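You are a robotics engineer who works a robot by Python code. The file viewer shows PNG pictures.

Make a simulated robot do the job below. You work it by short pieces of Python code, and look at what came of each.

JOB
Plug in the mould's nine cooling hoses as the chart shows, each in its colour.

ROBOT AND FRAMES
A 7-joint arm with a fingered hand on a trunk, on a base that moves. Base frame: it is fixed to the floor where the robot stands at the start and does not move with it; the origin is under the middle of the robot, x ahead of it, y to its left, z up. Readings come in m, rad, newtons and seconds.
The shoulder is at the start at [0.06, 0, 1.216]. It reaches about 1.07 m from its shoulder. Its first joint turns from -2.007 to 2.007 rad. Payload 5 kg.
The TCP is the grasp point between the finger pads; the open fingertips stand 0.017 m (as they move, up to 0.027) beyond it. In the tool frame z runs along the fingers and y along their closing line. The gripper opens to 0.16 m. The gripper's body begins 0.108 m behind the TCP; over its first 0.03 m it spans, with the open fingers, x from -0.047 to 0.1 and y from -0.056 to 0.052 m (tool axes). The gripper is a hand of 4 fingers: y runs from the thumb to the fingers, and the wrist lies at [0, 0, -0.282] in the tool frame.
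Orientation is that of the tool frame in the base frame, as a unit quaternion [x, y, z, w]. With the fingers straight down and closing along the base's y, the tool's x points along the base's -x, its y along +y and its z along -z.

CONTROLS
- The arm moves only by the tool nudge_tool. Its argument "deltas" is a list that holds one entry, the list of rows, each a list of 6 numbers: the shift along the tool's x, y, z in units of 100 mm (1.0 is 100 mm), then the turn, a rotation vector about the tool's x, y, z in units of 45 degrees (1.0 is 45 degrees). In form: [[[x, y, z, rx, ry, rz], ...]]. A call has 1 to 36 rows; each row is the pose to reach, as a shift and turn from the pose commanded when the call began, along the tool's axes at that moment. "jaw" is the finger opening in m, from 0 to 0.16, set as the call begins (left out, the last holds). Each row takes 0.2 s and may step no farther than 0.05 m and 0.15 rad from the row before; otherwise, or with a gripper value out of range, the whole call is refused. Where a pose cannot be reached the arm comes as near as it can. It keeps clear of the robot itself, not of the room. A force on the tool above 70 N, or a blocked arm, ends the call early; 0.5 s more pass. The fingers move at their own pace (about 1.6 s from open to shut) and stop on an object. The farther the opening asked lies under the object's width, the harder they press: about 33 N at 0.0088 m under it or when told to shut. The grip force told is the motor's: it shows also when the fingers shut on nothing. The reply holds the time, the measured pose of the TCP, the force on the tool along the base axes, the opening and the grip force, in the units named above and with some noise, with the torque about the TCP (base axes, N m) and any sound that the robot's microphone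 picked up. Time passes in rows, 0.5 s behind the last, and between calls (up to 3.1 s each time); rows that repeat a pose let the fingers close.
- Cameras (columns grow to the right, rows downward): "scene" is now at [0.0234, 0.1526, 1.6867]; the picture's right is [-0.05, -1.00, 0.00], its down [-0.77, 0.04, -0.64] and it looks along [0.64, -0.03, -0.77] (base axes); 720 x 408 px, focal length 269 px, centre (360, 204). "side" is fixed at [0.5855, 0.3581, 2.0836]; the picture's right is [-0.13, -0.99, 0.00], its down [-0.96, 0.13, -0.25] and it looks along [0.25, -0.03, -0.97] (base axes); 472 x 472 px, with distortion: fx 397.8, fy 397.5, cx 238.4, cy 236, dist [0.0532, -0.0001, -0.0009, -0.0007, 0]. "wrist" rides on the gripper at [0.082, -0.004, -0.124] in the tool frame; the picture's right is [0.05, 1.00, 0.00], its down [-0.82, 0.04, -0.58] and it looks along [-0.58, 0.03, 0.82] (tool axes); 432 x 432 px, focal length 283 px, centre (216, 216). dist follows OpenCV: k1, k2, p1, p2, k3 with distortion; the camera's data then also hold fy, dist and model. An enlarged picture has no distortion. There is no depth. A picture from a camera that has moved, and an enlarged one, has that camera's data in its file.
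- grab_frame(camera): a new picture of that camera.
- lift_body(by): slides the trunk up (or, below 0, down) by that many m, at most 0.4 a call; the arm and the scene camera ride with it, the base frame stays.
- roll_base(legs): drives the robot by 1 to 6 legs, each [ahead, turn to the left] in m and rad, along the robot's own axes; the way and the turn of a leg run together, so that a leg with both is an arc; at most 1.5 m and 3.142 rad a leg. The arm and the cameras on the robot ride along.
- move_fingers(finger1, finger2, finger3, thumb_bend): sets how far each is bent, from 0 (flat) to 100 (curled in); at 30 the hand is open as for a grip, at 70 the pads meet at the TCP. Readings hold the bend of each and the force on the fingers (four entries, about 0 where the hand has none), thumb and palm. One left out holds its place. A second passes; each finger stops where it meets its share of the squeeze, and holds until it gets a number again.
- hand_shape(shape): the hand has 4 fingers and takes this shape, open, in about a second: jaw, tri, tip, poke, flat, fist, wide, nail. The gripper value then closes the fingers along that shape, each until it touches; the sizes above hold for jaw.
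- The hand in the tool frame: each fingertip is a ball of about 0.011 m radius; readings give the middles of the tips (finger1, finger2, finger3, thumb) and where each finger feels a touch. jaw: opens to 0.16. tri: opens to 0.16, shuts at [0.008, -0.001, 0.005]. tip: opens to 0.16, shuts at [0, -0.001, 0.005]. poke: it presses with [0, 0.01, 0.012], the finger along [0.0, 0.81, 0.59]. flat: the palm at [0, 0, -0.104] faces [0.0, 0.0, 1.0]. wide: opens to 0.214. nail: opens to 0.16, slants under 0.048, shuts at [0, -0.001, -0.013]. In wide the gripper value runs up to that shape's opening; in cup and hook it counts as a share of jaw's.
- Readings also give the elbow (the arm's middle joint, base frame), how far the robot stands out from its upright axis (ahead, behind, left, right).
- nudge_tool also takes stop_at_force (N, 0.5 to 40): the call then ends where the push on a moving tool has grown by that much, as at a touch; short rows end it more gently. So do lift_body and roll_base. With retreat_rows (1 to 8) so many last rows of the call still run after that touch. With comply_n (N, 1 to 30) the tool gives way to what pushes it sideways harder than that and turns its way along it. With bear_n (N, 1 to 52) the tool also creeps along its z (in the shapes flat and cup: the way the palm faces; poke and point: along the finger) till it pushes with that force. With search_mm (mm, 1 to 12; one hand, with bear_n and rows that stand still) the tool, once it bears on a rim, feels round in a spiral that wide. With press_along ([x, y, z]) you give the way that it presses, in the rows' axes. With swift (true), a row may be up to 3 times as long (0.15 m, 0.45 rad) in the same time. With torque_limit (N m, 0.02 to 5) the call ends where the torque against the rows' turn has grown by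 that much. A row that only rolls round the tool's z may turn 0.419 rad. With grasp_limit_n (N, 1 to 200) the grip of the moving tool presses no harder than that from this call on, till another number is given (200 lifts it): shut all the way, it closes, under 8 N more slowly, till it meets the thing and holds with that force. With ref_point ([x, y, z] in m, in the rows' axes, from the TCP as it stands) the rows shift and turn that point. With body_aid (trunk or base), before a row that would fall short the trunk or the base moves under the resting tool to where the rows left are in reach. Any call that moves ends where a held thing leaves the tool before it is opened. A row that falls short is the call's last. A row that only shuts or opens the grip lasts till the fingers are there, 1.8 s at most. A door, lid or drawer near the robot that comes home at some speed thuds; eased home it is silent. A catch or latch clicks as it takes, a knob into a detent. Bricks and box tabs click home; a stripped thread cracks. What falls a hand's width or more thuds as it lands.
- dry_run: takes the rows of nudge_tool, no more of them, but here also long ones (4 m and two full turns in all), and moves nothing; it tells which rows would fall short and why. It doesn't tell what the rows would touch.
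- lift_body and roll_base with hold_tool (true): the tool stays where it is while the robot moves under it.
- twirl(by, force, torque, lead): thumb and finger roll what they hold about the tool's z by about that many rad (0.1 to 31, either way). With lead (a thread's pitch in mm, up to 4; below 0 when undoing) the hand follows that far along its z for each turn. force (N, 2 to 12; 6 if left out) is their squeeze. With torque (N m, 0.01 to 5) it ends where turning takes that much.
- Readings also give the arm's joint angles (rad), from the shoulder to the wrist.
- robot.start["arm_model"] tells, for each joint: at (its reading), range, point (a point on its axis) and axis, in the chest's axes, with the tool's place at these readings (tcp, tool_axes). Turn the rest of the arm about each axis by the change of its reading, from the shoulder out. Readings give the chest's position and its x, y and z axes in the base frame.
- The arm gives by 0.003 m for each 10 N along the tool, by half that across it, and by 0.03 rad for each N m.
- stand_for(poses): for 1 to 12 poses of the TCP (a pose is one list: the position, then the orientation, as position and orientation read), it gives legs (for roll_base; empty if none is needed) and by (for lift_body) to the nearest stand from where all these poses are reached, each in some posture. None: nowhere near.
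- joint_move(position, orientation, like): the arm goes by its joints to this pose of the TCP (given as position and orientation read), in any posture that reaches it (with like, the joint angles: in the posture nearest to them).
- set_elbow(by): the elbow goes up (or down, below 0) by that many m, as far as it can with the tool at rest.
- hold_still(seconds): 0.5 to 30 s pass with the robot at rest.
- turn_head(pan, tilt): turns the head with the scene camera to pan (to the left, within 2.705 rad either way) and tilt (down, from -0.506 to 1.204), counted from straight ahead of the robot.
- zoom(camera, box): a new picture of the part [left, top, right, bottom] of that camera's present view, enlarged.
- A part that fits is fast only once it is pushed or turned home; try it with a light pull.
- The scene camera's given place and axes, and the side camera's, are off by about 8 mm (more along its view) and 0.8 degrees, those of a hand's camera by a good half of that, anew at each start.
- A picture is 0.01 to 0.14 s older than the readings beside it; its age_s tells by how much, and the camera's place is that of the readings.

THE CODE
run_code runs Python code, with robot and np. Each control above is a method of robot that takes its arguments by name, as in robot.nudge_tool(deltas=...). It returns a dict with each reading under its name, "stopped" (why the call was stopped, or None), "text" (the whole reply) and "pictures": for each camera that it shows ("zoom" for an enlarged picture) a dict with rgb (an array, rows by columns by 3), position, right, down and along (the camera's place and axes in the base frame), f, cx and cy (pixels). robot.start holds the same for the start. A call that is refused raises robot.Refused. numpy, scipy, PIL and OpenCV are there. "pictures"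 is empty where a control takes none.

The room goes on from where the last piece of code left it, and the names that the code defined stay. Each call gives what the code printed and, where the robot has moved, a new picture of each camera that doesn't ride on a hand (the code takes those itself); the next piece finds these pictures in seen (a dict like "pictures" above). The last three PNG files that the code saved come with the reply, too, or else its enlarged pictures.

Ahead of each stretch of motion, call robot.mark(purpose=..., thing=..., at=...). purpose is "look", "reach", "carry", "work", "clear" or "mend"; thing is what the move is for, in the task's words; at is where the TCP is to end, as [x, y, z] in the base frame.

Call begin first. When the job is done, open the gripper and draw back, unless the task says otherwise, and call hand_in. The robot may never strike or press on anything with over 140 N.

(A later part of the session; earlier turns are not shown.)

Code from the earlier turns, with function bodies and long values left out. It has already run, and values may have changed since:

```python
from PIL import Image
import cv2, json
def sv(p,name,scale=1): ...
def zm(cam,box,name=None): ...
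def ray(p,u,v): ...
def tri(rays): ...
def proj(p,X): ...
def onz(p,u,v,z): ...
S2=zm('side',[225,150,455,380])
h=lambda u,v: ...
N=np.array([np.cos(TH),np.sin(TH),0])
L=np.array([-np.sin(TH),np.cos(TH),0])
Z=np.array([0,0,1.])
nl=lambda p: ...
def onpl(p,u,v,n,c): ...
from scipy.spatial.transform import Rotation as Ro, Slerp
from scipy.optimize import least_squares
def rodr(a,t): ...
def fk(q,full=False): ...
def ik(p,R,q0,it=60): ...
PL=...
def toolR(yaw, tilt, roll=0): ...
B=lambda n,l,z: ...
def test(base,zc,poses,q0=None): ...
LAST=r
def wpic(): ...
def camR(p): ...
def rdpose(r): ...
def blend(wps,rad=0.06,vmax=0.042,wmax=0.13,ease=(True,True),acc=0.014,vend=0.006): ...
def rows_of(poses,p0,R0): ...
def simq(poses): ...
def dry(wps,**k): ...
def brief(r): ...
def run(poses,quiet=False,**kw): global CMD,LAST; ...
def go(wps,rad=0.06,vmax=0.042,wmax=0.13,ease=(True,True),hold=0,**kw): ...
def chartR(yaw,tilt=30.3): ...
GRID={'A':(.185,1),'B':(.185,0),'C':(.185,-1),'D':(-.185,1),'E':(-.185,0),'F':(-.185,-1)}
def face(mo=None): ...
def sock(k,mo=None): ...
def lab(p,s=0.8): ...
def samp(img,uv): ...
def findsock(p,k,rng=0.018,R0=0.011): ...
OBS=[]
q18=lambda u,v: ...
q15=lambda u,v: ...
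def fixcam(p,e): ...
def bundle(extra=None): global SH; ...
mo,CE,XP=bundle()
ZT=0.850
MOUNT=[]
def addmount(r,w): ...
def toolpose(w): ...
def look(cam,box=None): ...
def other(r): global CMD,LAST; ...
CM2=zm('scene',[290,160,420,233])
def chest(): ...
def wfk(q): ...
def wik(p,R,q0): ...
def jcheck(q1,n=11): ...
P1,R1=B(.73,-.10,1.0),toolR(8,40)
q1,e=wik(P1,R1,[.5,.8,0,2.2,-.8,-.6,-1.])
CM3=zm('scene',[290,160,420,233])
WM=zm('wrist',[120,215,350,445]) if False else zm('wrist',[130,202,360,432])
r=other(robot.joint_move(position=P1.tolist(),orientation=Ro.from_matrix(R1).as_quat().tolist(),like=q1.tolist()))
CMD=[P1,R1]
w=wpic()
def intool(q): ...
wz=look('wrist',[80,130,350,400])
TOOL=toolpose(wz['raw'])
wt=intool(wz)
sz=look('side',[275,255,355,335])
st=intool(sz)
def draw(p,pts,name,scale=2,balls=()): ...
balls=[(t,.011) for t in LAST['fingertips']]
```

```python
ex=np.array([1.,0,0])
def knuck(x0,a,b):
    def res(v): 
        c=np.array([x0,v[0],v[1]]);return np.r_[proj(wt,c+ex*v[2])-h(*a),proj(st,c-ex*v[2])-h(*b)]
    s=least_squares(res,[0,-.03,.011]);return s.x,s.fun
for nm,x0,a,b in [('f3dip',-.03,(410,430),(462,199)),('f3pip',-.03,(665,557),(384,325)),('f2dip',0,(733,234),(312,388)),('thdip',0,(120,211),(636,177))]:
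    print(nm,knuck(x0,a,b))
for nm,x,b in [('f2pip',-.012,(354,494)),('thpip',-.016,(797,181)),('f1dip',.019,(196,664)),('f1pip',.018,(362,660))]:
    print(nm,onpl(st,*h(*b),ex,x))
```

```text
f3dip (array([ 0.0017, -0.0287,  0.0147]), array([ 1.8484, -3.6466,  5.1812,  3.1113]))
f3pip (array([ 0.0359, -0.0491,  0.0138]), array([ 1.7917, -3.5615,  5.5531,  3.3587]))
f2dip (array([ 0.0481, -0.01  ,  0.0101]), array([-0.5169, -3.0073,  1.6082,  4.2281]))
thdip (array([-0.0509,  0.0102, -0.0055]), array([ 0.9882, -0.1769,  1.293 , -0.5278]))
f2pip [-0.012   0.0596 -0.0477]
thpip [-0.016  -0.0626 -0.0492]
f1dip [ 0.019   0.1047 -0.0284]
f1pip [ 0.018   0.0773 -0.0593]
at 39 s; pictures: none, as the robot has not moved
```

```python
from scipy.optimize import minimize
DIM=dict(ln=.014,rn=.004,rb=.009,lb=.028,b0=.018,b1=.025,lf=.037,rf=.0053)
def box_at(cam,X,size):
    p=look(cam);uv=proj(p,X);z=(X-p['position'])@p['along'];H,W_=p['rgb'].shape[:2]
    if cam=='side':
        x=(uv-[p['cx'],p['cy']])/p['f'];r2=x@x;uv=np.array([p['cx'],p['cy']])+x*(1+.0532*r2)*p['f']
    hh=max(size*p['f']/z/2,H/14.);hw=hh*W_/H
    u=np.clip(uv[0],hw,W_-hw);v=np.clip(uv[1],hh,H-hh)
    return [float(max(0,u-hw)),float(max(0,v-hh)),float(min(W_,u+hw)),float(min(H,v+hh))]
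def lookat(cam,X,size=.1): return look(cam,box_at(cam,np.asarray(X),size))
def feats(p,col):
    I=lab(p,1.0);Lq,a,b=I[...,0],I[...,1],I[...,2]
    sg=lambda x:1/(1+np.exp(-np.clip(x,-30,30)))
    C=np.hypot(a,b);hue=np.degrees(np.arctan2(b,a));sat=C/(Lq+16)
    Fb=sg((sat-.40)/.035)*sg((hue-66)/2.5)*sg((115-hue)/3)
    if col=='b': Fc=sg((-b/(Lq+16)-.42)/.06)
    elif col=='r': Fc=sg((a/(Lq+16)-.48)/.06)*sg((52-hue)/3)
    else: Fc=sg((.13-sat)/.02)*sg((36-Lq)/3)*sg((3.5-b)/1)
    return np.dstack([Fb,Fc]).astype(np.float32)
_t=np.linspace(0,2*np.pi,40,endpoint=False);_cs=np.c_[np.cos(_t),np.sin(_t)]
def segs(D):
    return [(D['ln'],D['rn']-.0008,D['ln']-.002,D['rn'],0),(D['ln']-.002,D['rn'],0,D['rn'],0),(0,D['rb']-.0008,-.0008,D['rb'],0),(-.0008,D['rb'],-D['b0'],D['rb'],0),(-D['b0'],D['rb']+.0001,-D['b1'],D['rb']+.0001,1),
            (-D['b1'],D['rb'],-D['lb']+.0008,D['rb'],0),(-D['lb']+.0008,D['rb'],-D['lb'],D['rb']-.0008,0),(-D['lb'],D['rf'],-D['lf'],D['rf'],2),(-D['lf'],.004,-D['lf']-.008,.004,1)]
def hulls(p,S,d,D):
    a=np.cross(d,[.1,.2,.97]);a/=np.linalg.norm(a);b=np.cross(d,a);ring=_cs@np.array([a,b])
    sc=(p['position']-S)@d;sg=sorted(segs(D),key=lambda s:-abs((s[0]+s[2])/2-sc))
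    return [(cv2.convexHull(proj(p,np.vstack([S+d*s0+ring*r0,S+d*s1+ring*r1])).astype(np.float32))[:,0],c) for s0,r0,s1,r1,c in sg]
COLS=[(255,0,0),(0,255,0),(0,0,255)]
class View:
    def __init__(s,p,col,S,d,occ=(),w=1.,n=150,marg=.012):
        s.p=p;s.w=w;pts=np.vstack([h_[0] for h_ in hulls(p,S,d,DIM)]);m=marg*p['f']/((S-p['position'])@p['along'])
        H,W_=p['rgb'].shape[:2];lo=np.clip(pts.min(0)-m,0,[W_-8,H-8]).astype(int);hi=np.clip(pts.max(0)+m,lo+8,[W_,H]).astype(int)
        s.lo=lo;s.hi=hi;sz=np.maximum(np.round((hi-lo)*n/max(hi-lo)),4).astype(int);s.sz=sz;s.k=sz/(hi-lo)
        s.F=cv2.resize(feats(p,col)[lo[1]:hi[1],lo[0]:hi[0]],tuple(sz),interpolation=cv2.INTER_AREA)
        M=np.full((sz[1],sz[0]),255,np.uint8)
        for poly in occ: cv2.fillConvexPoly(M,np.round(((poly-lo+.5)*s.k-.5)*16).astype(np.int32),0,shift=4)
        s.M=(M/255.).astype(np.float32)[...,None]*np.array([1,.35 if col=='k' else 1],np.float32)
        s.px=((S-p['position'])@p['along'])/p['f']/s.k[0]*1e3
    def rend(s,S,d,D,ss=4):
        im=np.zeros((s.sz[1]*ss,s.sz[0]*ss,3),np.uint8)
        for poly,c in hulls(s.p,S,d,D): cv2.fillConvexPoly(im,np.round(((poly-s.lo+.5)*s.k*ss-.5)*16).astype(np.int32),COLS[c],shift=4)
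        return cv2.resize(im,tuple(s.sz),interpolation=cv2.INTER_AREA)[...,:2].astype(np.float32)/255
    def cost(s,S,d,D,blur=0):
        E=s.rend(S,d,D)-s.F
        E=E*s.M
        if blur: E=cv2.GaussianBlur(E,(0,0),blur/s.px)
        return s.w*float((E*E).sum())*s.px**2
    def show(s,S,d,D=None,size=300):
        k=size/max(s.hi-s.lo);im=cv2.resize(np.ascontiguousarray(s.p['rgb'][s.lo[1]:s.hi[1],s.lo[0]:s.hi[0]]),None,fx=k,fy=k,interpolation=cv2.INTER_CUBIC)
        lb=np.zeros(im.shape[:2],np.uint8)
        for poly,c in hulls(s.p,S,d,D or DIM): cv2.fillConvexPoly(lb,np.round(((poly-s.lo+.5)*k-.5)*16).astype(np.int32),c+1,shift=4)
        e=np.zeros_like(lb,bool);e[1:]|=lb[1:]!=lb[:-1];e[:,1:]|=lb[:,1:]!=lb[:,:-1];im[e]=(0,255,0)
        out=np.zeros((size,size,3),np.uint8);out[:im.shape[0],:im.shape[1]]=im[:size,:size];return out
def fitplug(views,S,d,prior=None,dims=(),blurs=(2.5,.8,0),step=2.):
    d=d/np.linalg.norm(d);a=np.cross(d,Z if abs(d[2])<.9 else N);a/=np.linalg.norm(a);b=np.cross(a,d);C=S-d*.014
    def un(x):
        dd=d+(a*x[3]+b*x[4])*.04;dd/=np.linalg.norm(dd);D=dict(DIM)
        for i,k in enumerate(dims): D[k]=DIM[k]+x[5+i]*5e-4
        return C+(d*x[0]+a*x[1]+b*x[2])*1e-3+dd*.014,dd,D
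    x=np.zeros(5+len(dims))
    for i,bl in enumerate(blurs):
        f=lambda x:sum(v.cost(*un(x),bl) for v in views)+(prior(*un(x)[:2]) if prior else 0)
        s=minimize(f,x,method='Nelder-Mead',options=dict(initial_simplex=np.vstack([x,x+np.eye(len(x))*step/(1+i*1.5)]),xatol=.03,fatol=.02,maxfev=120*len(x)));x=s.x
    S,d,D=un(x);return S,d,D,s.fun
def pl_guess(k):
    a,b=PL[k];q=fixcam(S2,CE['side']);t=onz(q,*a,ZT+.009);f=onz(q,*b,ZT+.009);d=(t-f)/np.linalg.norm(t-f);return (t+f)/2+d*.0115,d
def ang(d): return round(float(np.degrees(np.arctan2(d@L,d@N))),1),round(float(np.degrees(np.arcsin(d[2]))),1)
rows=[]
for k in ['R3a','R3b']:
    S,d=pl_guess(k);vs=[View(lookat(c,S-d*.012,.09),'r',S,d) for c in ['side','scene','wrist']];row=[]
    for v in vs:
        S_,d_,D,f=fitplug([v],S,d,prior=lambda S,d:((S[2]-d[2]*.014-ZT-.009)/.001)**2+(d[2]/.05)**2,dims=list(DIM));print(k,v.p['cam'],nl(S_),ang(d_),{k:round(x*1e3,1) for k,x in D.items()},round(f,1));row.append(v.show(S_,d_,D))
    rows.append(np.hstack(row))
Image.fromarray(np.vstack(rows)).save('a.png')
Image.fromarray(np.hstack([cv2.resize(np.dstack([v.F,v.F[...,0]*0])*255,(300,200)).astype(np.uint8) for v in vs])).save('b.png')
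```

```text
R3a side [ 1.0015 -0.0786  0.8592] (110.5, 1.6) {'ln': np.float64(14.7), 'rn': np.float64(4.4), 'rb': np.float64(8.8), 'lb': np.float64(26.7), 'b0': np.float64(16.2), 'b1': np.float64(24.1), 'lf': np.float64(54.5), 'rf': np.float64(0.0)} 356.3
R3a scene [ 1.0033 -0.0796  0.8597] (111.1, 2.7) {'ln': np.float64(14.7), 'rn': np.float64(4.6), 'rb': np.float64(8.7), 'lb': np.float64(25.8), 'b0': np.float64(16.3), 'b1': np.float64(24.6), 'lf': np.float64(53.1), 'rf': np.float64(0.0)} 199.2
R3a wrist [ 1.0007 -0.0797  0.8589] (109.5, 0.2) {'ln': np.float64(13.4), 'rn': np.float64(4.2), 'rb': np.float64(8.6), 'lb': np.float64(28.0), 'b0': np.float64(17.3), 'b1': np.float64(25.3), 'lf': np.float64(43.8), 'rf': np.float64(0.2)} 539.8
R3b side [ 0.9603 -0.0938  0.8591] (110.5, 1.8) {'ln': np.float64(14.5), 'rn': np.float64(4.4), 'rb': np.float64(8.9), 'lb': np.float64(26.8), 'b0': np.float64(16.2), 'b1': np.float64(24.3), 'lf': np.float64(44.4), 'rf': np.float64(-0.0)} 314.6
R3b scene [ 0.9627 -0.0947  0.8582] (109.4, -0.8) {'ln': np.float64(13.2), 'rn': np.float64(4.9), 'rb': np.float64(8.8), 'lb': np.float64(26.2), 'b0': np.float64(17.0), 'b1': np.float64(25.1), 'lf': np.float64(45.6), 'rf': np.float64(-0.0)} 176.8
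R3b wrist [ 0.9623 -0.0946  0.8578] (107.6, -0.6) {'ln': np.float64(13.1), 'rn': np.float64(4.1), 'rb': np.float64(8.3), 'lb': np.float64(28.7), 'b0': np.float64(17.9), 'b1': np.float64(26.0), 'lf': np.float64(42.8), 'rf': np.float64(0.0)} 650.1
at 39 s; pictures: a.png, b.png
```

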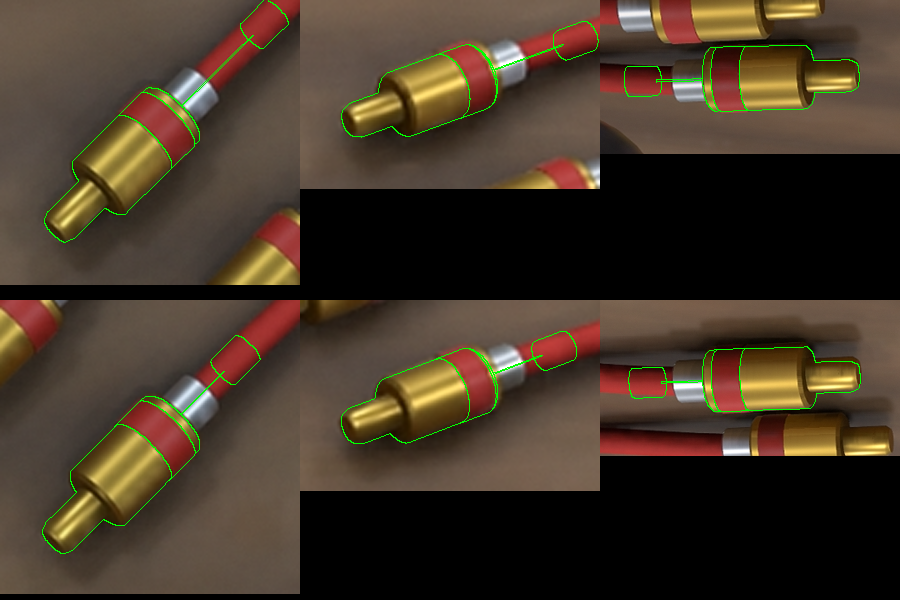

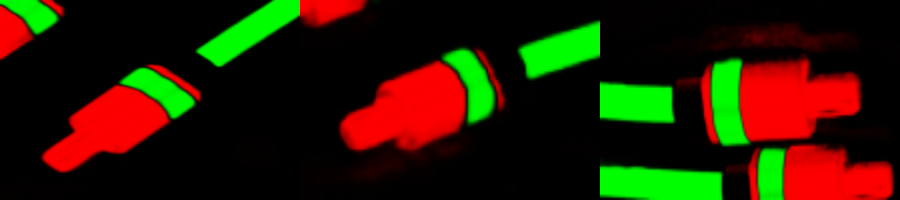

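```python
DIM.update(ln=.014,rn=.0042,rb=.0089,lb=.028,b0=.017,b1=.025,lf=.037,rf=.0053)
def addviews(lst,rng=.006):
    for cam,nm,p in lst:
        q=fixcam(p,CE[cam]);n=0;offs=[]
        for k in GRID:
            d=findsock(q,k,rng=rng,R0=.0115)
            if d and d['inl']>.5 and d['sc']>.6: OBS.append((cam,nm,p,k,d['uv']));offs.append(d['off']*1e3)
        print(nm,len(offs),np.mean(offs,0).round(1) if offs else None)
WH=zm('wrist',[290,160,432,302])
addviews([('wrist','WM',WM),('wrist','WH',WH),('scene','CM2',CM2),('scene','CM3',CM3)])
mo,CE,XP=bundle();MO=mo.copy();print(np.mean([nl(XP[k])[2] for k in ['r2','k1','k2','k3','k4','b','b3']]))
def ontable(S,d): return ((S[2]-d[2]*.014-ZT-.009)/.0007)**2*3+(d[2]/.05)**2
def measure(S,d,col,cams=('side',),prior=ontable,name='a.png',occ=None,size=.09,marg=.012,**k):
    vs=[]
    for c in cams:
        p=lookat(c,S-d*.012,size);vs.append(View(p,col,S,d,occ=occ(p) if occ else (),marg=marg))
    S,d,D,f=fitplug(vs,S,d,prior=prior,**k);im=np.hstack([v.show(S,d) for v in vs])
    if name: Image.fromarray(im).save(name)
    print('plug',nl(S),ang(d),round(f));return S,d,im
PP={};ims=[]
for k in ['B3a','B3b']:
    S,d,im=measure(*pl_guess(k),'b',name=None);PP[k]=(S,d);ims.append(im)
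Image.fromarray(np.hstack(ims)).save('a.png')
```

```text
WM 13 [-0.8 -0.5]
WH 4 [ 1.1 -2.6]
CM2 13 [-0.   0.7]
CM3 17 [0.1 0.7]
mo [ 0.9235  0.2692  0.974  -0.0048] [0.0011 0.0017 0.0013 0.0021]
wrist [ 3.4584  0.9427  1.3501 -3.413   0.7485 -6.9094] [1.5 1.2 1.3 1.7 1.4 1.6]
scene [  3.6569  -2.5396  10.1644 -11.2954   0.7671  15.7061] [1.5 1.7 1.4 1.3 1.5 1.7]
side [ 1.5413 -5.8456  2.5554  0.8507 -1.3823  2.9796] [1.9 2.  1.4 1.5 1.2 2.1]
{'W1': 0.45, 'WC': 0.47, 'WP': 0.12, 'CM': 0.32, 'C1': 0.47, 'C2': 0.13, 'S4': 0.22, 'SL': 0.38, 'WM': 0.14, 'WH': 0.11, 'CM2': 0.17, 'CM3': 0.18, 'S5': 0.2, 'S2': 0.64, 'S1': 0.67}
{'C1': [-0.0, -0.0, 0.0, 0.2, -0.1, -0.5], 'C2': [-0.1, 0.1, -0.1, -0.1, -0.3, -0.4], 'CM': [-0.0, -0.0, 0.0, 0.0, 0.2, 0.4], 'CM2': [0.1, -0.0, 0.2, -0.1, 0.0, 0.3], 'CM3': [0.0, -0.0, -0.1, -0.1, 0.2, 0.4], 'W1': [-0.2, -0.1, -0.1, 0.5, -0.4, -0.2], 'WC': [-0.0, 0.3, -0.1, -1.5, -0.3, -1.0], 'WH': [-0.1, 0.1, -0.0, -0.2, -0.0, 0.1], 'WM': [0.2, -0.0, 0.2, 0.2, 0.4, 0.4], 'WP': [0.1, -0.2, 0.1, 0.6, 0.5, 0.4]}
0.8578619896292842
plug [ 0.7937 -0.3834  0.8588] (12.4, -0.9) 521
plug [ 0.8034 -0.4263  0.8587] (12.1, -1.4) 395
at 39 s; pictures: a.png
```

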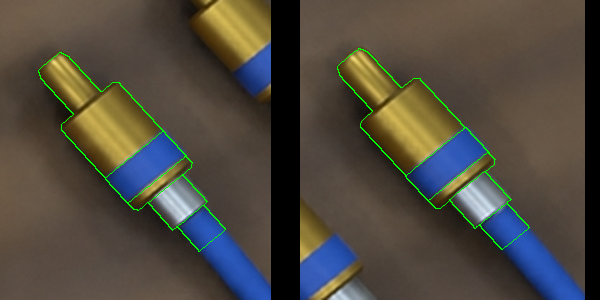

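```python
ZT=0.849;PINCH=np.array([0,-.001,.005])
def yaw_of(d): return float(np.degrees(np.arctan2(d@L,d@N)))
def grasp_pose(S,d,sg=.021,tilt=38,roll=5,hz=.0128):
    R=toolR(yaw_of(d),tilt,roll);P=S-d*sg;P=np.array([P[0],P[1],ZT+hz]) if hz is not None else P
    return P-R@PINCH,R
def sync():
    global CMD
    w=wpic();addmount(LAST,w);CMD=list(toolpose(w));return w
def fing(**k):
    r=other(robot.move_fingers(**k));print('bend',r['bend'],'tips',(np.array(r['fingertips'])*1e3).round(1).tolist(),'ff',r['finger forces'],'grip',r['grasp_force'],'F',r['force']);return r
def ballpoly(p,X,rad):
    d=X-p['position'];d=d/np.linalg.norm(d);a=np.cross(d,[.3,.5,.8]);a/=np.linalg.norm(a);b=np.cross(d,a);return proj(p,X+rad*_cs@np.array([a,b]))
def handocc(p,pose=None):
    P,R=pose or toolpose(wpic());T=np.array(LAST['fingertips']);out=[]
    for i,sgn,r0,r1 in [(1,1,.011,.0135),(3,-1,.012,.017)]:
        t=T[i];k=t+np.array([0,sgn*.02,-.016]);m=t+np.array([0,sgn*.034,-.052])
        for a,ra,b,rb in [(t,r0,k,r1),(k,r1,m,r1+.003)]:
            out.append(cv2.convexHull(np.vstack([ballpoly(p,P+R@a,ra),ballpoly(p,P+R@b,rb)]).astype(np.float32))[:,0])
    return out
S,d=PP['B3b'];G,RG=grasp_pose(S,d)
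robot.mark(purpose='reach',thing='blue hose',at=G.tolist())
fing(finger2=64.5,thumb_bend=62.5)
wps=[(G+Z*.10-d*.0,RG),(G+Z*.035,RG)]
ps=dry(wps,rad=.06);r=run(ps);sync();print(r['fingertips'],r['bend'])
S2_,d2_,im=measure(S,d,'b',cams=('wrist',),occ=handocc)
sv(wpic(),'b.png',1.5)
```

```text
bend [2.0, 64.0, 100.0, 62.0] tips [[29.6, 123.1, -12.7], [0.3, 22.5, 6.7], [-30.7, -24.7, -51.7], [0.4, -28.7, 3.9]] ff [0.0, 0.0, 0.1, 0.0, 0.0, 0.0] grip 0.0 F [0.2, -0.4, -1.1]
12 rows; every row is in reach
fingertips at the last pose, as now bent (base frame): [[0.785, -0.078, 0.903], [0.866, -0.147, 0.898], [0.882, -0.199, 0.958], [0.891, -0.192, 0.895]]
t 42.7 nl [ 0.7792 -0.4314  0.9002] err [-0.4647 -0.7172 -0.6122] F [ 0.2 -0.5 -0.5] T [ 0.01 -0.    0.02] gap 0.1405 grip 0.0 q [ 0.93  1.64 -0.27  0.51 -1.7  -1.23  0.21]  
[[0.0296, 0.1231, -0.0127], [0.0003, 0.0225, 0.0067], [-0.0307, -0.0247, -0.0517], [0.0004, -0.0287, 0.0039]] [2.0, 64.0, 100.0, 62.0]
plug [ 0.8086 -0.4263  0.8583] (12.8, 0.7) 232
at 43 s; pictures: scene, side, a.png, b.png
```

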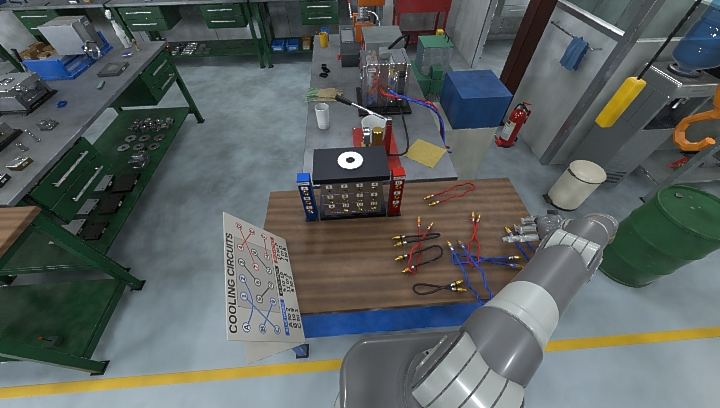

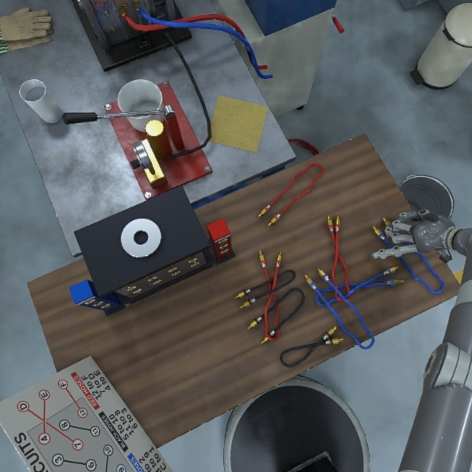

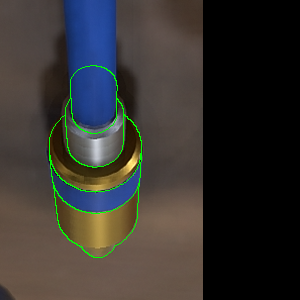

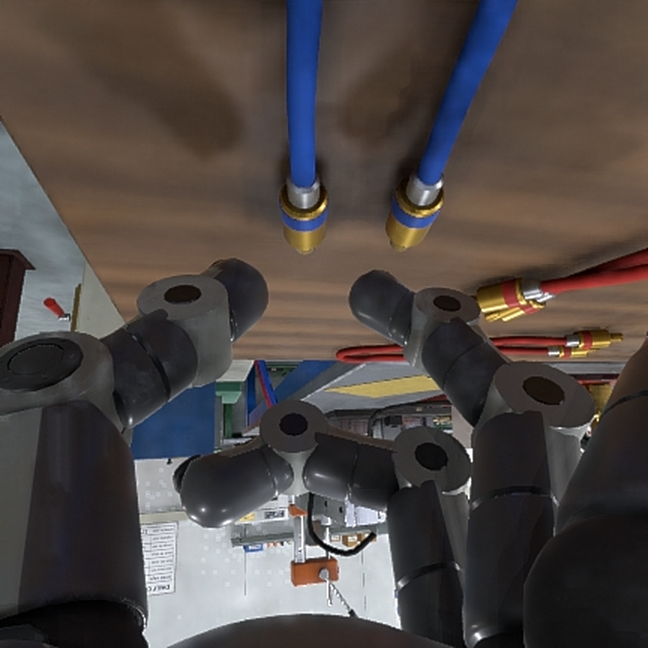

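```python
S=S2_-d2_*.002;d=d2_;G,RG=grasp_pose(S,d,tilt=37,roll=5)
ps=dry([(G+Z*.012,RG),(G-Z*.002,RG)],rad=.004,vmax=.008)
r=run(ps,stop_at_force=3);print(r['finger forces'],r['text'][-300:]);w=sync();print('pinch',nl(CMD[0]+CMD[1]@PINCH))
sv(w,'a.png',1.5)
```

```text
5 rows; would fall short: row 3, 4, 5 (row 3: the arm is stretched; short by 0.004 m and 0.0 rad; the last pose is in reach with the trunk moved by -0.05 m; with body_aid the robot looks for a place from which the rows are in reach)
fingertips at the last pose, as now bent (base frame): [[0.787, -0.079, 0.867], [0.869, -0.146, 0.861], [0.887, -0.198, 0.921], [0.895, -0.191, 0.858]]
t 44.9 nl [ 0.7815 -0.4311  0.8823] err [-1.5332  0.3702 18.4349] F [0.  0.4 0.5] T [-0.02  0.01  0.01] gap 0.1405 grip 0.1 q [ 0.98  1.86 -0.29  0.11 -1.75 -1.34  0.44]  
[0.0, 0.0, 0.0, 0.0, 0.0, 0.0] 8, 0.0]
trunk travel left (down, up): [-0.975, 0.015]
robot x, y, heading: [0.1153, 0.1833, 0.3]
stands out: [0.654, 0.302, 0.345, 0.687]
chest position: [0.1163, 0.182, 1.3653]
chest axes: [[0.9553, 0.2957, -0.0001], [-0.2957, 0.9553, 0.0002], [0.0001, -0.0002, 1.0]]
head pan, tilt: [-0.051, 0.876]
pinch [ 0.7841 -0.4296  0.8779]
at 45 s; pictures: scene, side, a.png
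```

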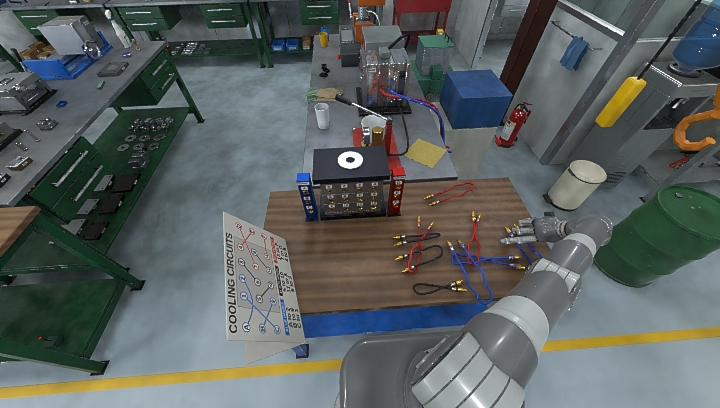

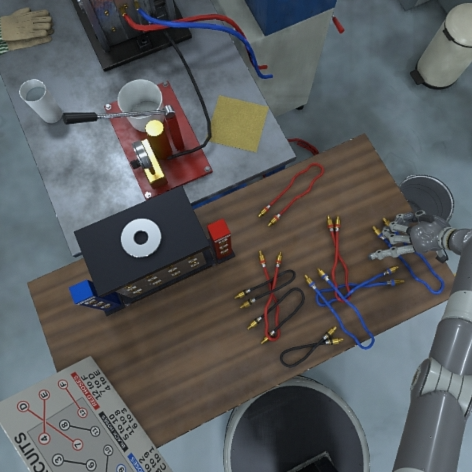

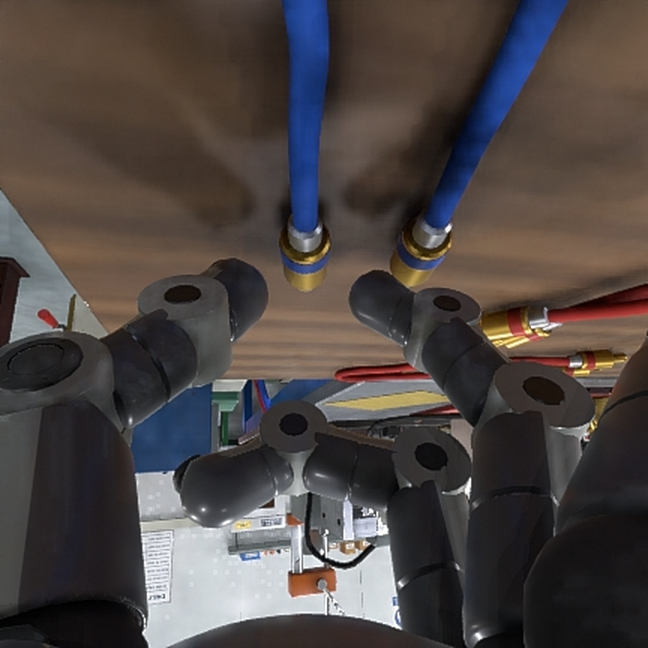

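```python
def dry(wps,show=False,**k):
    poses=blend([tuple(CMD)]+wps,**k)
    sub=poses if len(poses)<=36 else [poses[int(i)] for i in np.linspace(0,len(poses)-1,36)]
    r=robot.dry_run(deltas=[rows_of(sub,*CMD)]);t=r['text'].split('\nfingertips')[0]
    if 'every row is in reach' not in t: print(simq(poses)[::3].round(2));raise RuntimeError(t)
    if show: print(len(poses),'rows');print(simq(poses)[::3].round(2))
    return poses
r=other(robot.lift_body(by=-0.06,hold_tool=True));sync();brief(r);print('pinch',nl(CMD[0]+CMD[1]@PINCH))
S3_,d3_,im=measure(S,d,'b',cams=('wrist',),occ=handocc)
ps=dry([(G-Z*.002,RG)],vmax=.005)
r=run(ps,stop_at_force=3);print(r['finger forces']);w=sync();print('pinch',nl(CMD[0]+CMD[1]@PINCH))
sv(w,'b.png',1.5)
```

```text
t 45.6 nl [ 0.7815 -0.4311  0.8823] err [ 0.3768 -1.358   0.2851] F [-0.9 -0.4  0.4] T [-0.02 -0.    0.  ] gap 0.1405 grip 0.0 q [ 0.98  1.86 -0.29  0.11 -1.75 -1.34  0.44]  
pinch [ 0.7843 -0.4297  0.878 ]
plug [ 0.8057 -0.4258  0.8583] (12.7, 0.3) 202
[[ 0.98  1.87 -0.29  0.09 -1.75 -1.35  0.44  0.  ]
 [ 0.96  1.83 -0.29  0.2  -1.74 -1.28  0.36  0.  ]]
Traceback (most recent call last):
  File "code34", line 11, in <module>
    ps=dry([(G-Z*.002,RG)],vmax=.005)
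  File "code34", line 6, in dry
    if 'every row is in reach' not in t: print(simq(poses)[::3].round(2));raise RuntimeError(t)
                                                                          ^^^^^^^^^^^^^^^^^^^^^
RuntimeError: would fall short: row 2, 3, 4 (row 2: the arm is stretched; short by 0.004 m and 0.0 rad; the last pose is in reach with the trunk moved by -0.05 m; with body_aid the robot looks for a place from which the rows are in reach)
at 46 s; pictures: scene, side, a.png
```

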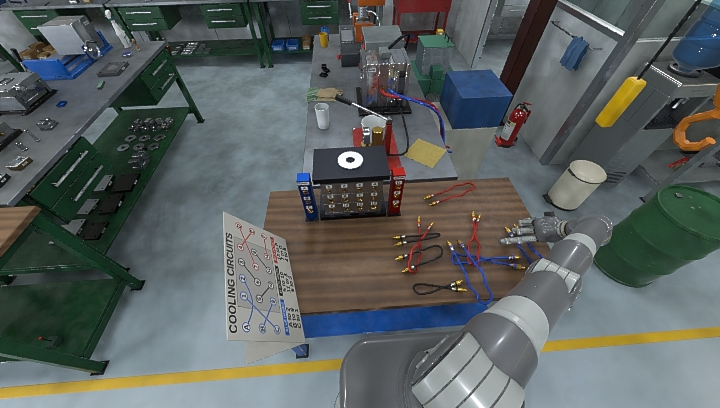

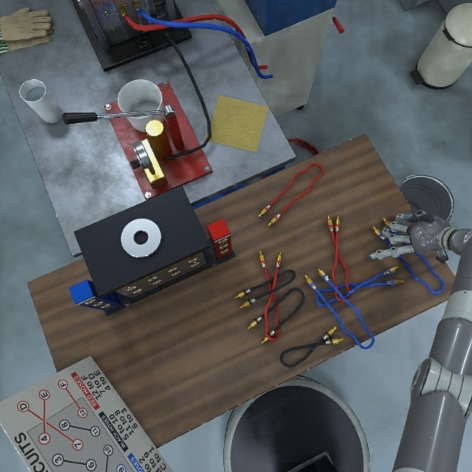

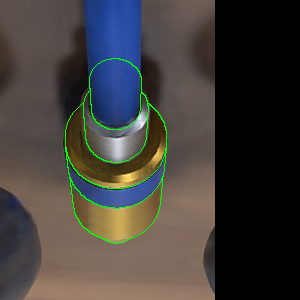

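```python
print(LAST['text'][:300])
robot.mark(purpose='mend',thing='blue hose',at=G.tolist())
S,d=S3_,d3_;G,RG=grasp_pose(S,d,tilt=37,roll=5)
r=run(dry([(G+Z*.065,RG)]));sync()
z0=r['chest position'][2];r=other(robot.lift_body(by=-0.05));print(r['chest position']);sync();brief(r);print('pinch',nl(CMD[0]+CMD[1]@PINCH))
robot.mark(purpose='reach',thing='blue hose',at=G.tolist())
ps=dry([(G-Z*.002,RG)],vmax=.005)
r=run(ps,stop_at_force=3);print(r['finger forces']);w=sync();print('pinch',nl(CMD[0]+CMD[1]@PINCH))
sv(w,'b.png',1.5)
```

```text
time: 45.6
position: [0.8765, -0.1685, 0.8823]
orientation: [-0.235, 0.917, 0.125, 0.297]
force: [-0.7, -0.7, 0.4]
wrist_torque: [-0.02, -0.01, 0.0]
finger_gap: 0.1405
grasp_force: 0.0
shape: fingers
bend: [2.0, 64.0, 100.0, 62.0]
finger forces: [0.0, 0.0, 0.0, 0.1, 0.0, 0.0]
fingertips: [[0.0296, 0
[[ 1.    1.91 -0.29  0.03 -1.75 -1.41  0.54  0.04]]
Traceback (most recent call last):
  File "code35", line 5, in <module>
    r=run(dry([(G+Z*.065,RG)]));sync()
          ~~~^^^^^^^^^^^^^^^^^
  File "code34", line 6, in dry
    if 'every row is in reach' not in t: print(simq(poses)[::3].round(2));raise RuntimeError(t)
                                                                          ^^^^^^^^^^^^^^^^^^^^^
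RuntimeError: would fall short: row 2, 3 (row 2: joint 4 at its end (1 is at the shoulder); short by 0.024 m and 0.0 rad; another posture of the arm reaches the last pose; with body_aid the robot looks for a place from which the rows are in reach)
at 46 s; pictures: scene, side
```

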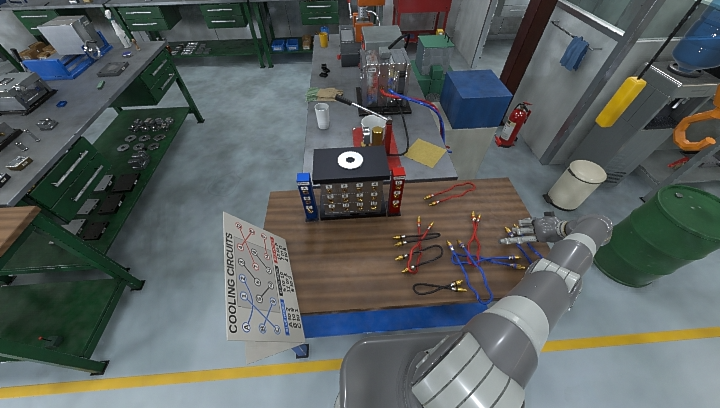

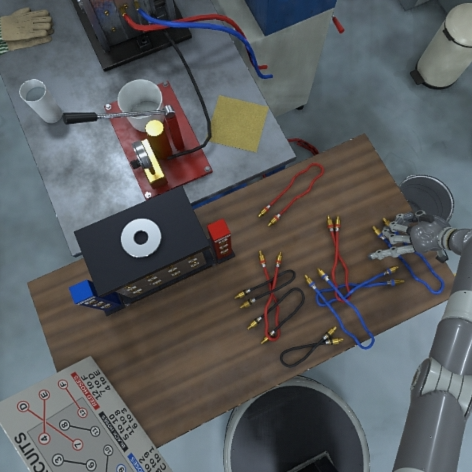

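```python
print(LAST['text'][-420:])
Pu=G+Z*.065
q1,e=wik(Pu,RG,[0.93,1.6,-0.27,0.6,-1.7,-1.2,0.2]);print(q1,e);jcheck(q1,9)
```

```text
57, -0.288, 0.106, -1.747, -1.344, 0.44]
elbow: [0.4436, -0.0324, 1.2204]
out of reach, approached as far as the arm can: row 1
trunk travel left (down, up): [-0.974, 0.016]
robot x, y, heading: [0.1153, 0.1833, 0.3]
stands out: [0.654, 0.302, 0.345, 0.687]
chest position: [0.1163, 0.182, 1.3653]
chest axes: [[0.9553, 0.2957, -0.0001], [-0.2957, 0.9553, 0.0002], [0.0001, -0.0002, 1.0]]
head pan, tilt: [-0.051, 0.876]
[ 0.907   1.5465 -0.2701  0.6221 -1.7127 -1.2377  0.2018] 3.515368588076271e-05
0.0 tcp [ 0.784 -0.432  0.883] z [ 0.58  0.2  -0.79] x [-0.79 -0.12 -0.6 ] wrist [ 0.62 -0.49  1.11] elbow [ 0.41 -0.17  1.22]
0.1 tcp [ 0.785 -0.435  0.888] z [ 0.58  0.2  -0.79] x [-0.79 -0.12 -0.6 ] wrist [ 0.62 -0.49  1.11] elbow [ 0.42 -0.17  1.23]
0.2 tcp [ 0.785 -0.436  0.893] z [ 0.58  0.2  -0.79] x [-0.79 -0.12 -0.6 ] wrist [ 0.62 -0.49  1.12] elbow [ 0.43 -0.18  1.25]
0.4 tcp [ 0.786 -0.438  0.899] z [ 0.57  0.2  -0.79] x [-0.79 -0.12 -0.6 ] wrist [ 0.62 -0.49  1.12] elbow [ 0.43 -0.18  1.26]
0.5 tcp [ 0.785 -0.438  0.905] z [ 0.57  0.2  -0.79] x [-0.79 -0.12 -0.6 ] wrist [ 0.62 -0.49  1.13] elbow [ 0.44 -0.18  1.28]
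0.6 tcp [ 0.785 -0.437  0.911] z [ 0.57  0.2  -0.79] x [-0.79 -0.12 -0.6 ] wrist [ 0.62 -0.49  1.14] elbow [ 0.44 -0.18  1.29]
0.8 tcp [ 0.784 -0.436  0.918] z [ 0.57  0.2  -0.8 ] x [-0.79 -0.12 -0.6 ] wrist [ 0.62 -0.49  1.14] elbow [ 0.45 -0.18  1.31]
0.9 tcp [ 0.783 -0.434  0.924] z [ 0.57  0.2  -0.8 ] x [-0.79 -0.12 -0.6 ] wrist [ 0.62 -0.49  1.15] elbow [ 0.45 -0.18  1.32]
1.0 tcp [ 0.782 -0.43   0.931] z [ 0.57  0.2  -0.8 ] x [-0.79 -0.13 -0.6 ] wrist [ 0.62 -0.49  1.16] elbow [ 0.45 -0.18  1.34]
at 46 s; pictures: none, as the robot has not moved
```

```python
def jmove(P,R,q):
    global CMD
    r=other(robot.joint_move(position=np.array(P).tolist(),orientation=Ro.from_matrix(R).as_quat().tolist(),like=np.array(q).tolist()));CMD=[np.array(P),R];brief(r);return r
jmove(Pu,RG,q1)
r=other(robot.lift_body(by=-0.05));print(r['chest position']);sync();brief(r);print('pinch',nl(CMD[0]+CMD[1]@PINCH))
robot.mark(purpose='reach',thing='blue hose',at=G.tolist())
ps=dry([(G-Z*.002,RG)],vmax=.005)
r=run(ps,stop_at_force=3);print(r['finger forces']);w=sync();print('pinch',nl(CMD[0]+CMD[1]@PINCH))
sv(w,'b.png',1.5)
```

```text
t 47.3 nl [ 0.7832 -0.4299  0.9303] err [ 1.0639  0.5747 -0.5651] F [0.1 0.1 0.6] T [-0.01  0.    0.  ] gap 0.1405 grip 0.1 q [ 0.9   1.57 -0.3   0.59 -1.68 -1.26  0.22]  
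[0.1148, 0.1831, 1.3176]
t 48.5 nl [ 0.7825 -0.431   0.882 ] err [1.2523 0.0824 2.1266] F [0.2 0.2 0.3] T [-0.04 -0.01  0.03] gap 0.1405 grip 0.0 q [ 0.9   1.57 -0.3   0.59 -1.68 -1.26  0.22]  
pinch [ 0.7843 -0.431   0.8758]
t 49.8 nl [ 0.7821 -0.4301  0.8715] err [0. 0. 0.] F [-0.9 -0.9  0.6] T [-0.05 -0.04  0.01] gap 0.1401 grip 0.7 q [ 0.91  1.6  -0.3   0.55 -1.68 -1.26  0.23] STOP stopped in row 4: the force on the tool changed by as much as was asked; the commanded pose now lies on the row's line, as far along as the tool got 
[0.0, 0.1, 0.1, 0.0, 1.0, 0.1]
pinch [ 0.7853 -0.4297  0.8675]
at 50 s; pictures: scene, side, b.png
```

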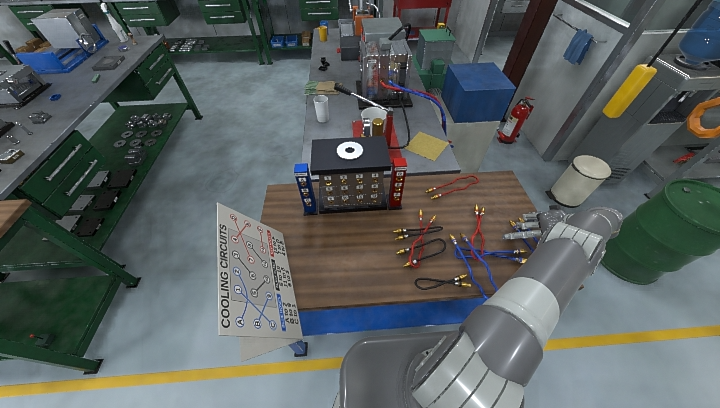

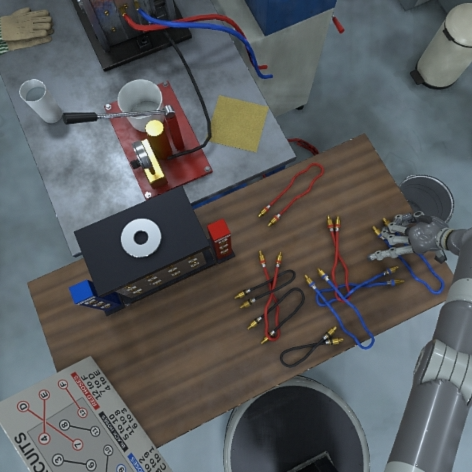

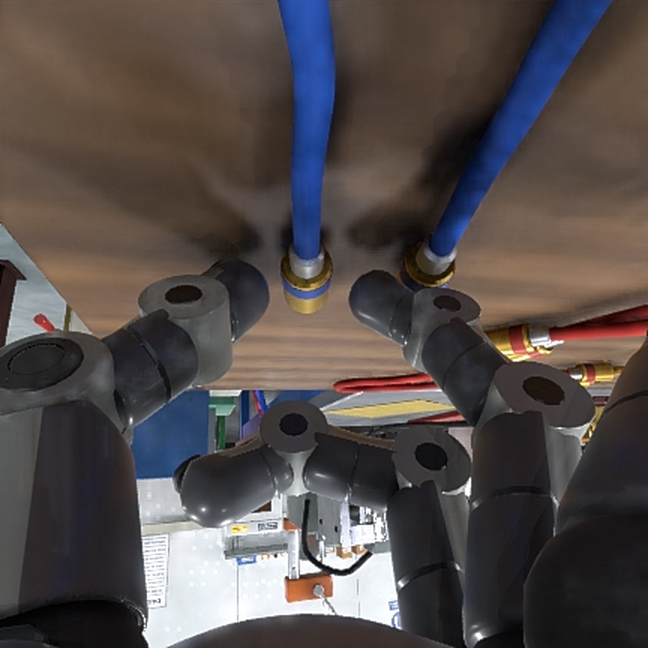

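```python
S4_,d4_,im=measure(S,d,'b',cams=('wrist',),occ=handocc,prior=lambda S,d:(d[2]/.02)**2)
P,R=CMD;pin=P+R@PINCH;v=pin-S4_;print('pinch from shoulder: axial',v@d4_,'left',v@np.cross(Z,d4_),'up',v[2])
S5_,d5_,im2=measure(S,d,'b',cams=('wrist','side'),occ=handocc,prior=lambda S,d:(d[2]/.02)**2)
v=pin-S5_;print('pinch from shoulder: axial',v@d4_,'left',v@np.cross(Z,d4_),'up',v[2])
Image.fromarray(np.hstack([im,im2])).save('a.png')
wz=look('wrist',[70,130,330,300]);draw(intool(wz),[],'b.png',2,[(t,.011) for t in LAST['fingertips']])
print([nl(P+R@np.array(t)) for t in LAST['fingertips']]);print(LAST['text'][:900])
```

```text
plug [ 0.8048 -0.426   0.8582] (13.2, -0.7) 217
pinch from shoulder: axial -0.019938648869091958 left 0.0007971910699512144 up 0.00930015874382839
plug [ 0.806  -0.4259  0.8581] (12.6, 0.6) 860
pinch from shoulder: axial -0.02105572954892582 left 0.000967081769748796 up 0.009395597519098353
[array([ 0.7242, -0.3166,  0.8746]), array([ 0.7808, -0.4066,  0.868 ]), array([ 0.7824, -0.4603,  0.929 ]), array([ 0.7906, -0.4569,  0.8658])]
time: 49.8
position: [0.8767, -0.1674, 0.8715]
orientation: [-0.238, 0.917, 0.124, 0.294]
force: [-0.6, -1.1, 0.6]
wrist_torque: [-0.04, -0.05, 0.01]
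finger_gap: 0.1401
grasp_force: 0.7
shape: fingers
bend: [2.0, 64.0, 100.0, 62.0]
finger forces: [0.0, 0.1, 0.1, 0.0, 1.0, 0.1]
fingertips: [[0.0296, 0.1231, -0.0127], [0.0003, 0.0225, 0.0067], [-0.0307, -0.0247, -0.0517], [0.0004, -0.0287, 0.0039]]
touch: [-, -, -, [0.0089, -0.0327, 0.0189]]
joint angles: [0.906, 1.595, -0.305, 0.553, -1.677, -1.26, 0.227]
elbow: [0.485, -0.0295, 1.2699]
joints allow a turn about the tool's z of: [2.793, -3.142]
trunk travel left (down, up): [-0.927, 0.063]
robot x, y, heading: [0.1153, 0.1833, 0.3]
stands out: [0.654, 0.302, 0.345, 0.682]
chest position: [0.1149, 0.1831, 1.3175]
chest axes: [[0.9553, 0.2957, 0.0], [-0.2957, 0.9553, 0.0002], [0.0001, -0.0001, 1.0]]
head pan, tilt: [-0.051, 0.876]
stopped i
at 50 s; pictures: a.png, b.png
```

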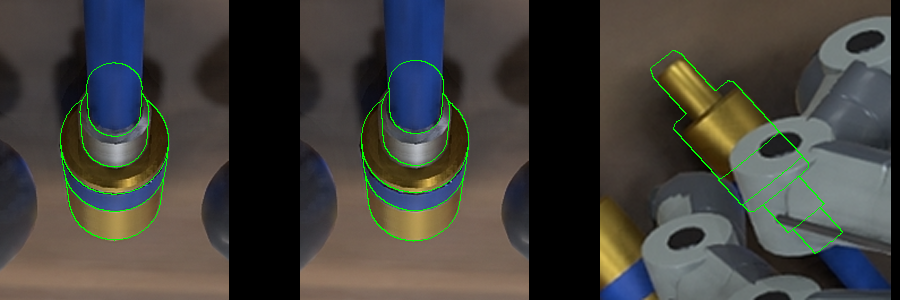

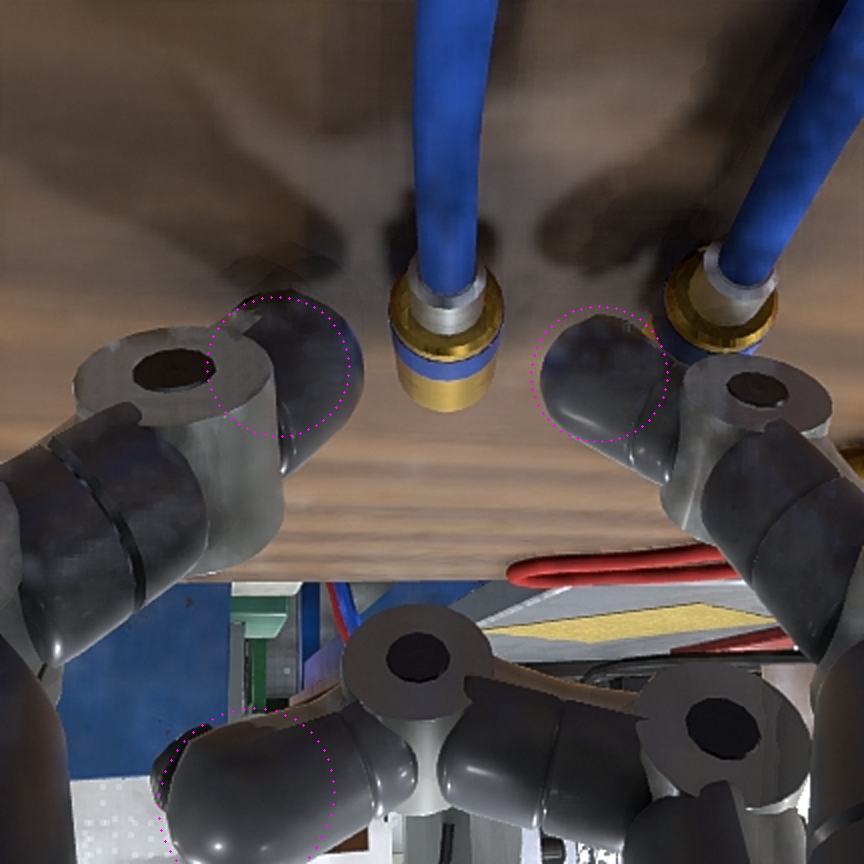

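```python
S,d=S5_,d5_
fing(finger1=0)
G,RG=grasp_pose(S,d,tilt=32,roll=0,hz=.015)
ps=dry([(G+Z*.004,RG),(G-Z*.002,RG)],rad=.002,vmax=.006,wmax=.04)
r=run(ps,stop_at_force=5);print(r['finger forces'],r.get('touch'));w=wpic();P,R=toolpose(w);print('pinch',nl(P+R@PINCH))
print([nl(P+R@np.array(t)) for t in LAST['fingertips']])
sv(w,'b.png',1.5)
```

```text
bend [1.0, 64.0, 100.0, 61.0] tips [[30.0, 124.5, -14.0], [0.3, 22.5, 6.7], [-30.7, -24.7, -51.7], [0.4, -28.7, 3.9]] ff [0.0, 0.0, 0.0, 0.0, 0.4, 0.0] grip 0.0 F [1.0, 0.8, 0.3]
t 52.9 nl [ 0.7819 -0.4316  0.87  ] err [0. 0. 0.] F [ 0.1 -1.4  1. ] T [-0.03  0.02 -0.01] gap 0.1417 grip 0.8 q [ 0.82  1.5  -0.37  0.74 -1.7  -1.11  0.11] STOP stopped in row 5: the force on the tool changed by as much as was asked; the commanded pose now lies on the row's line, as far along as the tool got 
[0.0, 0.3, 0.1, 0.0, 0.7, 0.0] [None, [0.004, 0.042, 0.0024], None, [0.0076, -0.0324, 0.0188]]
pinch [ 0.7849 -0.4321  0.8664]
[array([ 0.7234, -0.317 ,  0.8665]), array([ 0.7807, -0.4089,  0.8648]), array([ 0.7862, -0.456 ,  0.9308]), array([ 0.7899, -0.4593,  0.8671])]
at 53 s; pictures: scene, side, b.png
```

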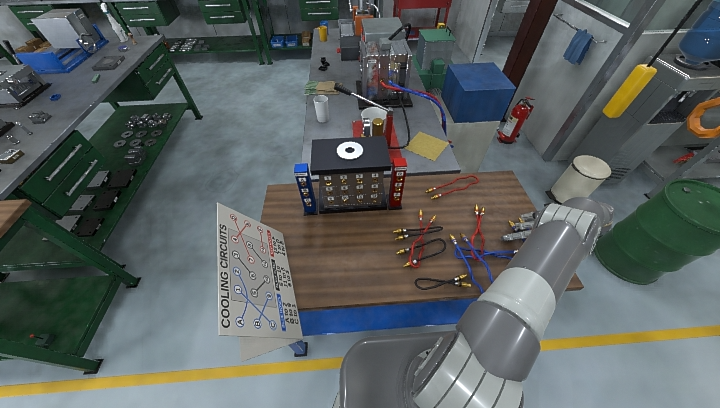

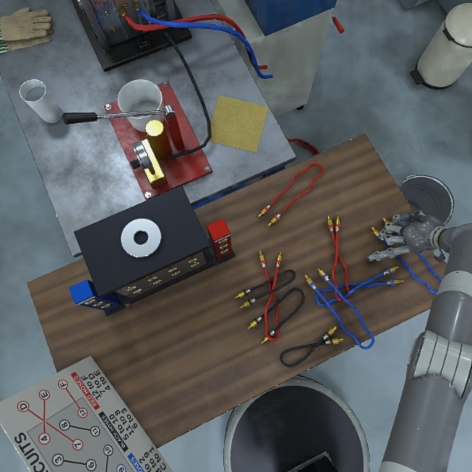

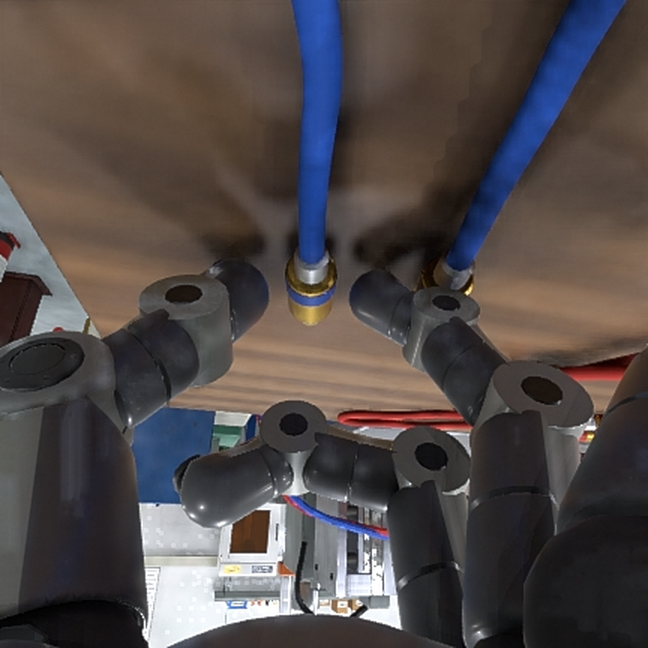

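```python
r=fing(finger2=80,thumb_bend=80);print(r.get('touch'))
robot.mark(purpose='carry',thing='blue hose',at=(sock('9')-N*.025).tolist())
w=wpic();sv(w,'a.png',1.5)
```

```text
bend [1.0, 64.0, 100.0, 78.0] tips [[30.0, 124.5, -14.0], [0.5, 21.8, 6.4], [-30.7, -24.7, -51.7], [0.1, -2.3, -1.9]] ff [0.0, 19.5, 0.0, 0.0, 21.7, 0.0] grip 20.4 F [1.0, -2.9, 12.8]
[None, [0.0026, 0.0169, 0.0112], None, [0.0085, 0.004, 0.011]]
at 54 s; pictures: scene, side, a.png
```

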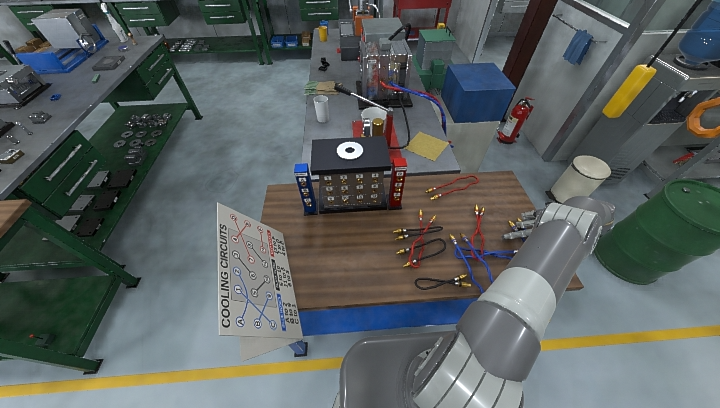

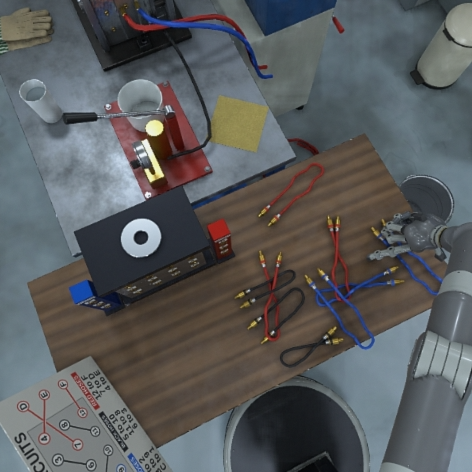

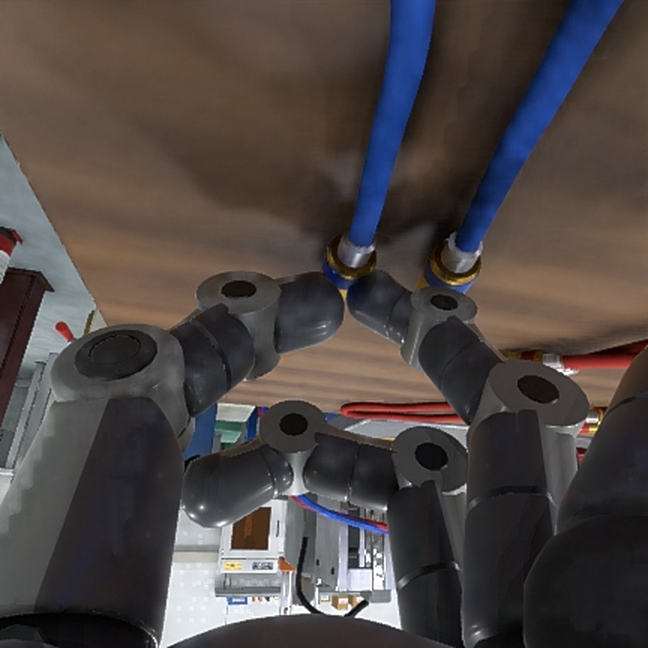

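```python
robot.mark(purpose='mend',thing='blue hose',at=(CMD[0]-np.cross(Z,d)*.02+Z*.02).tolist())
lf=np.cross(Z,d);P0,R0_=CMD[0].copy(),CMD[1]
r=run(dry([(P0+Z*.003,R0_),(P0+Z*.003-lf*.022,R0_),(P0+Z*.022-lf*.018,R0_)],rad=.001,vmax=.008));print(r['finger forces'])
r=fing(finger2=63.5,thumb_bend=63.5);w=sync();sv(w,'b.png',1.5)
Sg=S-lf*.01
S6,d6,im=measure(Sg,d,'b',cams=('wrist',),occ=handocc,marg=.02,step=5,blurs=(5,2,.8,0))
```

```text
t 55.2 nl [ 0.7856 -0.4428  0.8771] err [0. 0. 0.] F [-0.2 -0.   1.9] T [ 0.01 -0.    0.02] gap 0.109 grip 0.1 q [ 0.84  1.55 -0.38  0.62 -1.71 -1.16  0.2 ] STOP stopped in row 4: the held thing left the tool; the commanded pose is now the measured one 
[0.0, 0.0, 0.0, 0.1, 0.1, 0.0]
bend [1.0, 63.0, 100.0, 58.0] tips [[29.8, 124.3, -14.7], [0.0, 25.3, 6.5], [-30.7, -24.7, -51.7], [0.0, -30.5, -0.1]] ff [0.0, 0.0, 0.0, 0.0, 0.4, 0.0] grip 0.1 F [0.1, 0.6, -0.1]
plug [ 0.8483 -0.3717  0.858 ] (36.6, 0.0) 0
at 57 s; pictures: scene, side, b.png, a.png
```

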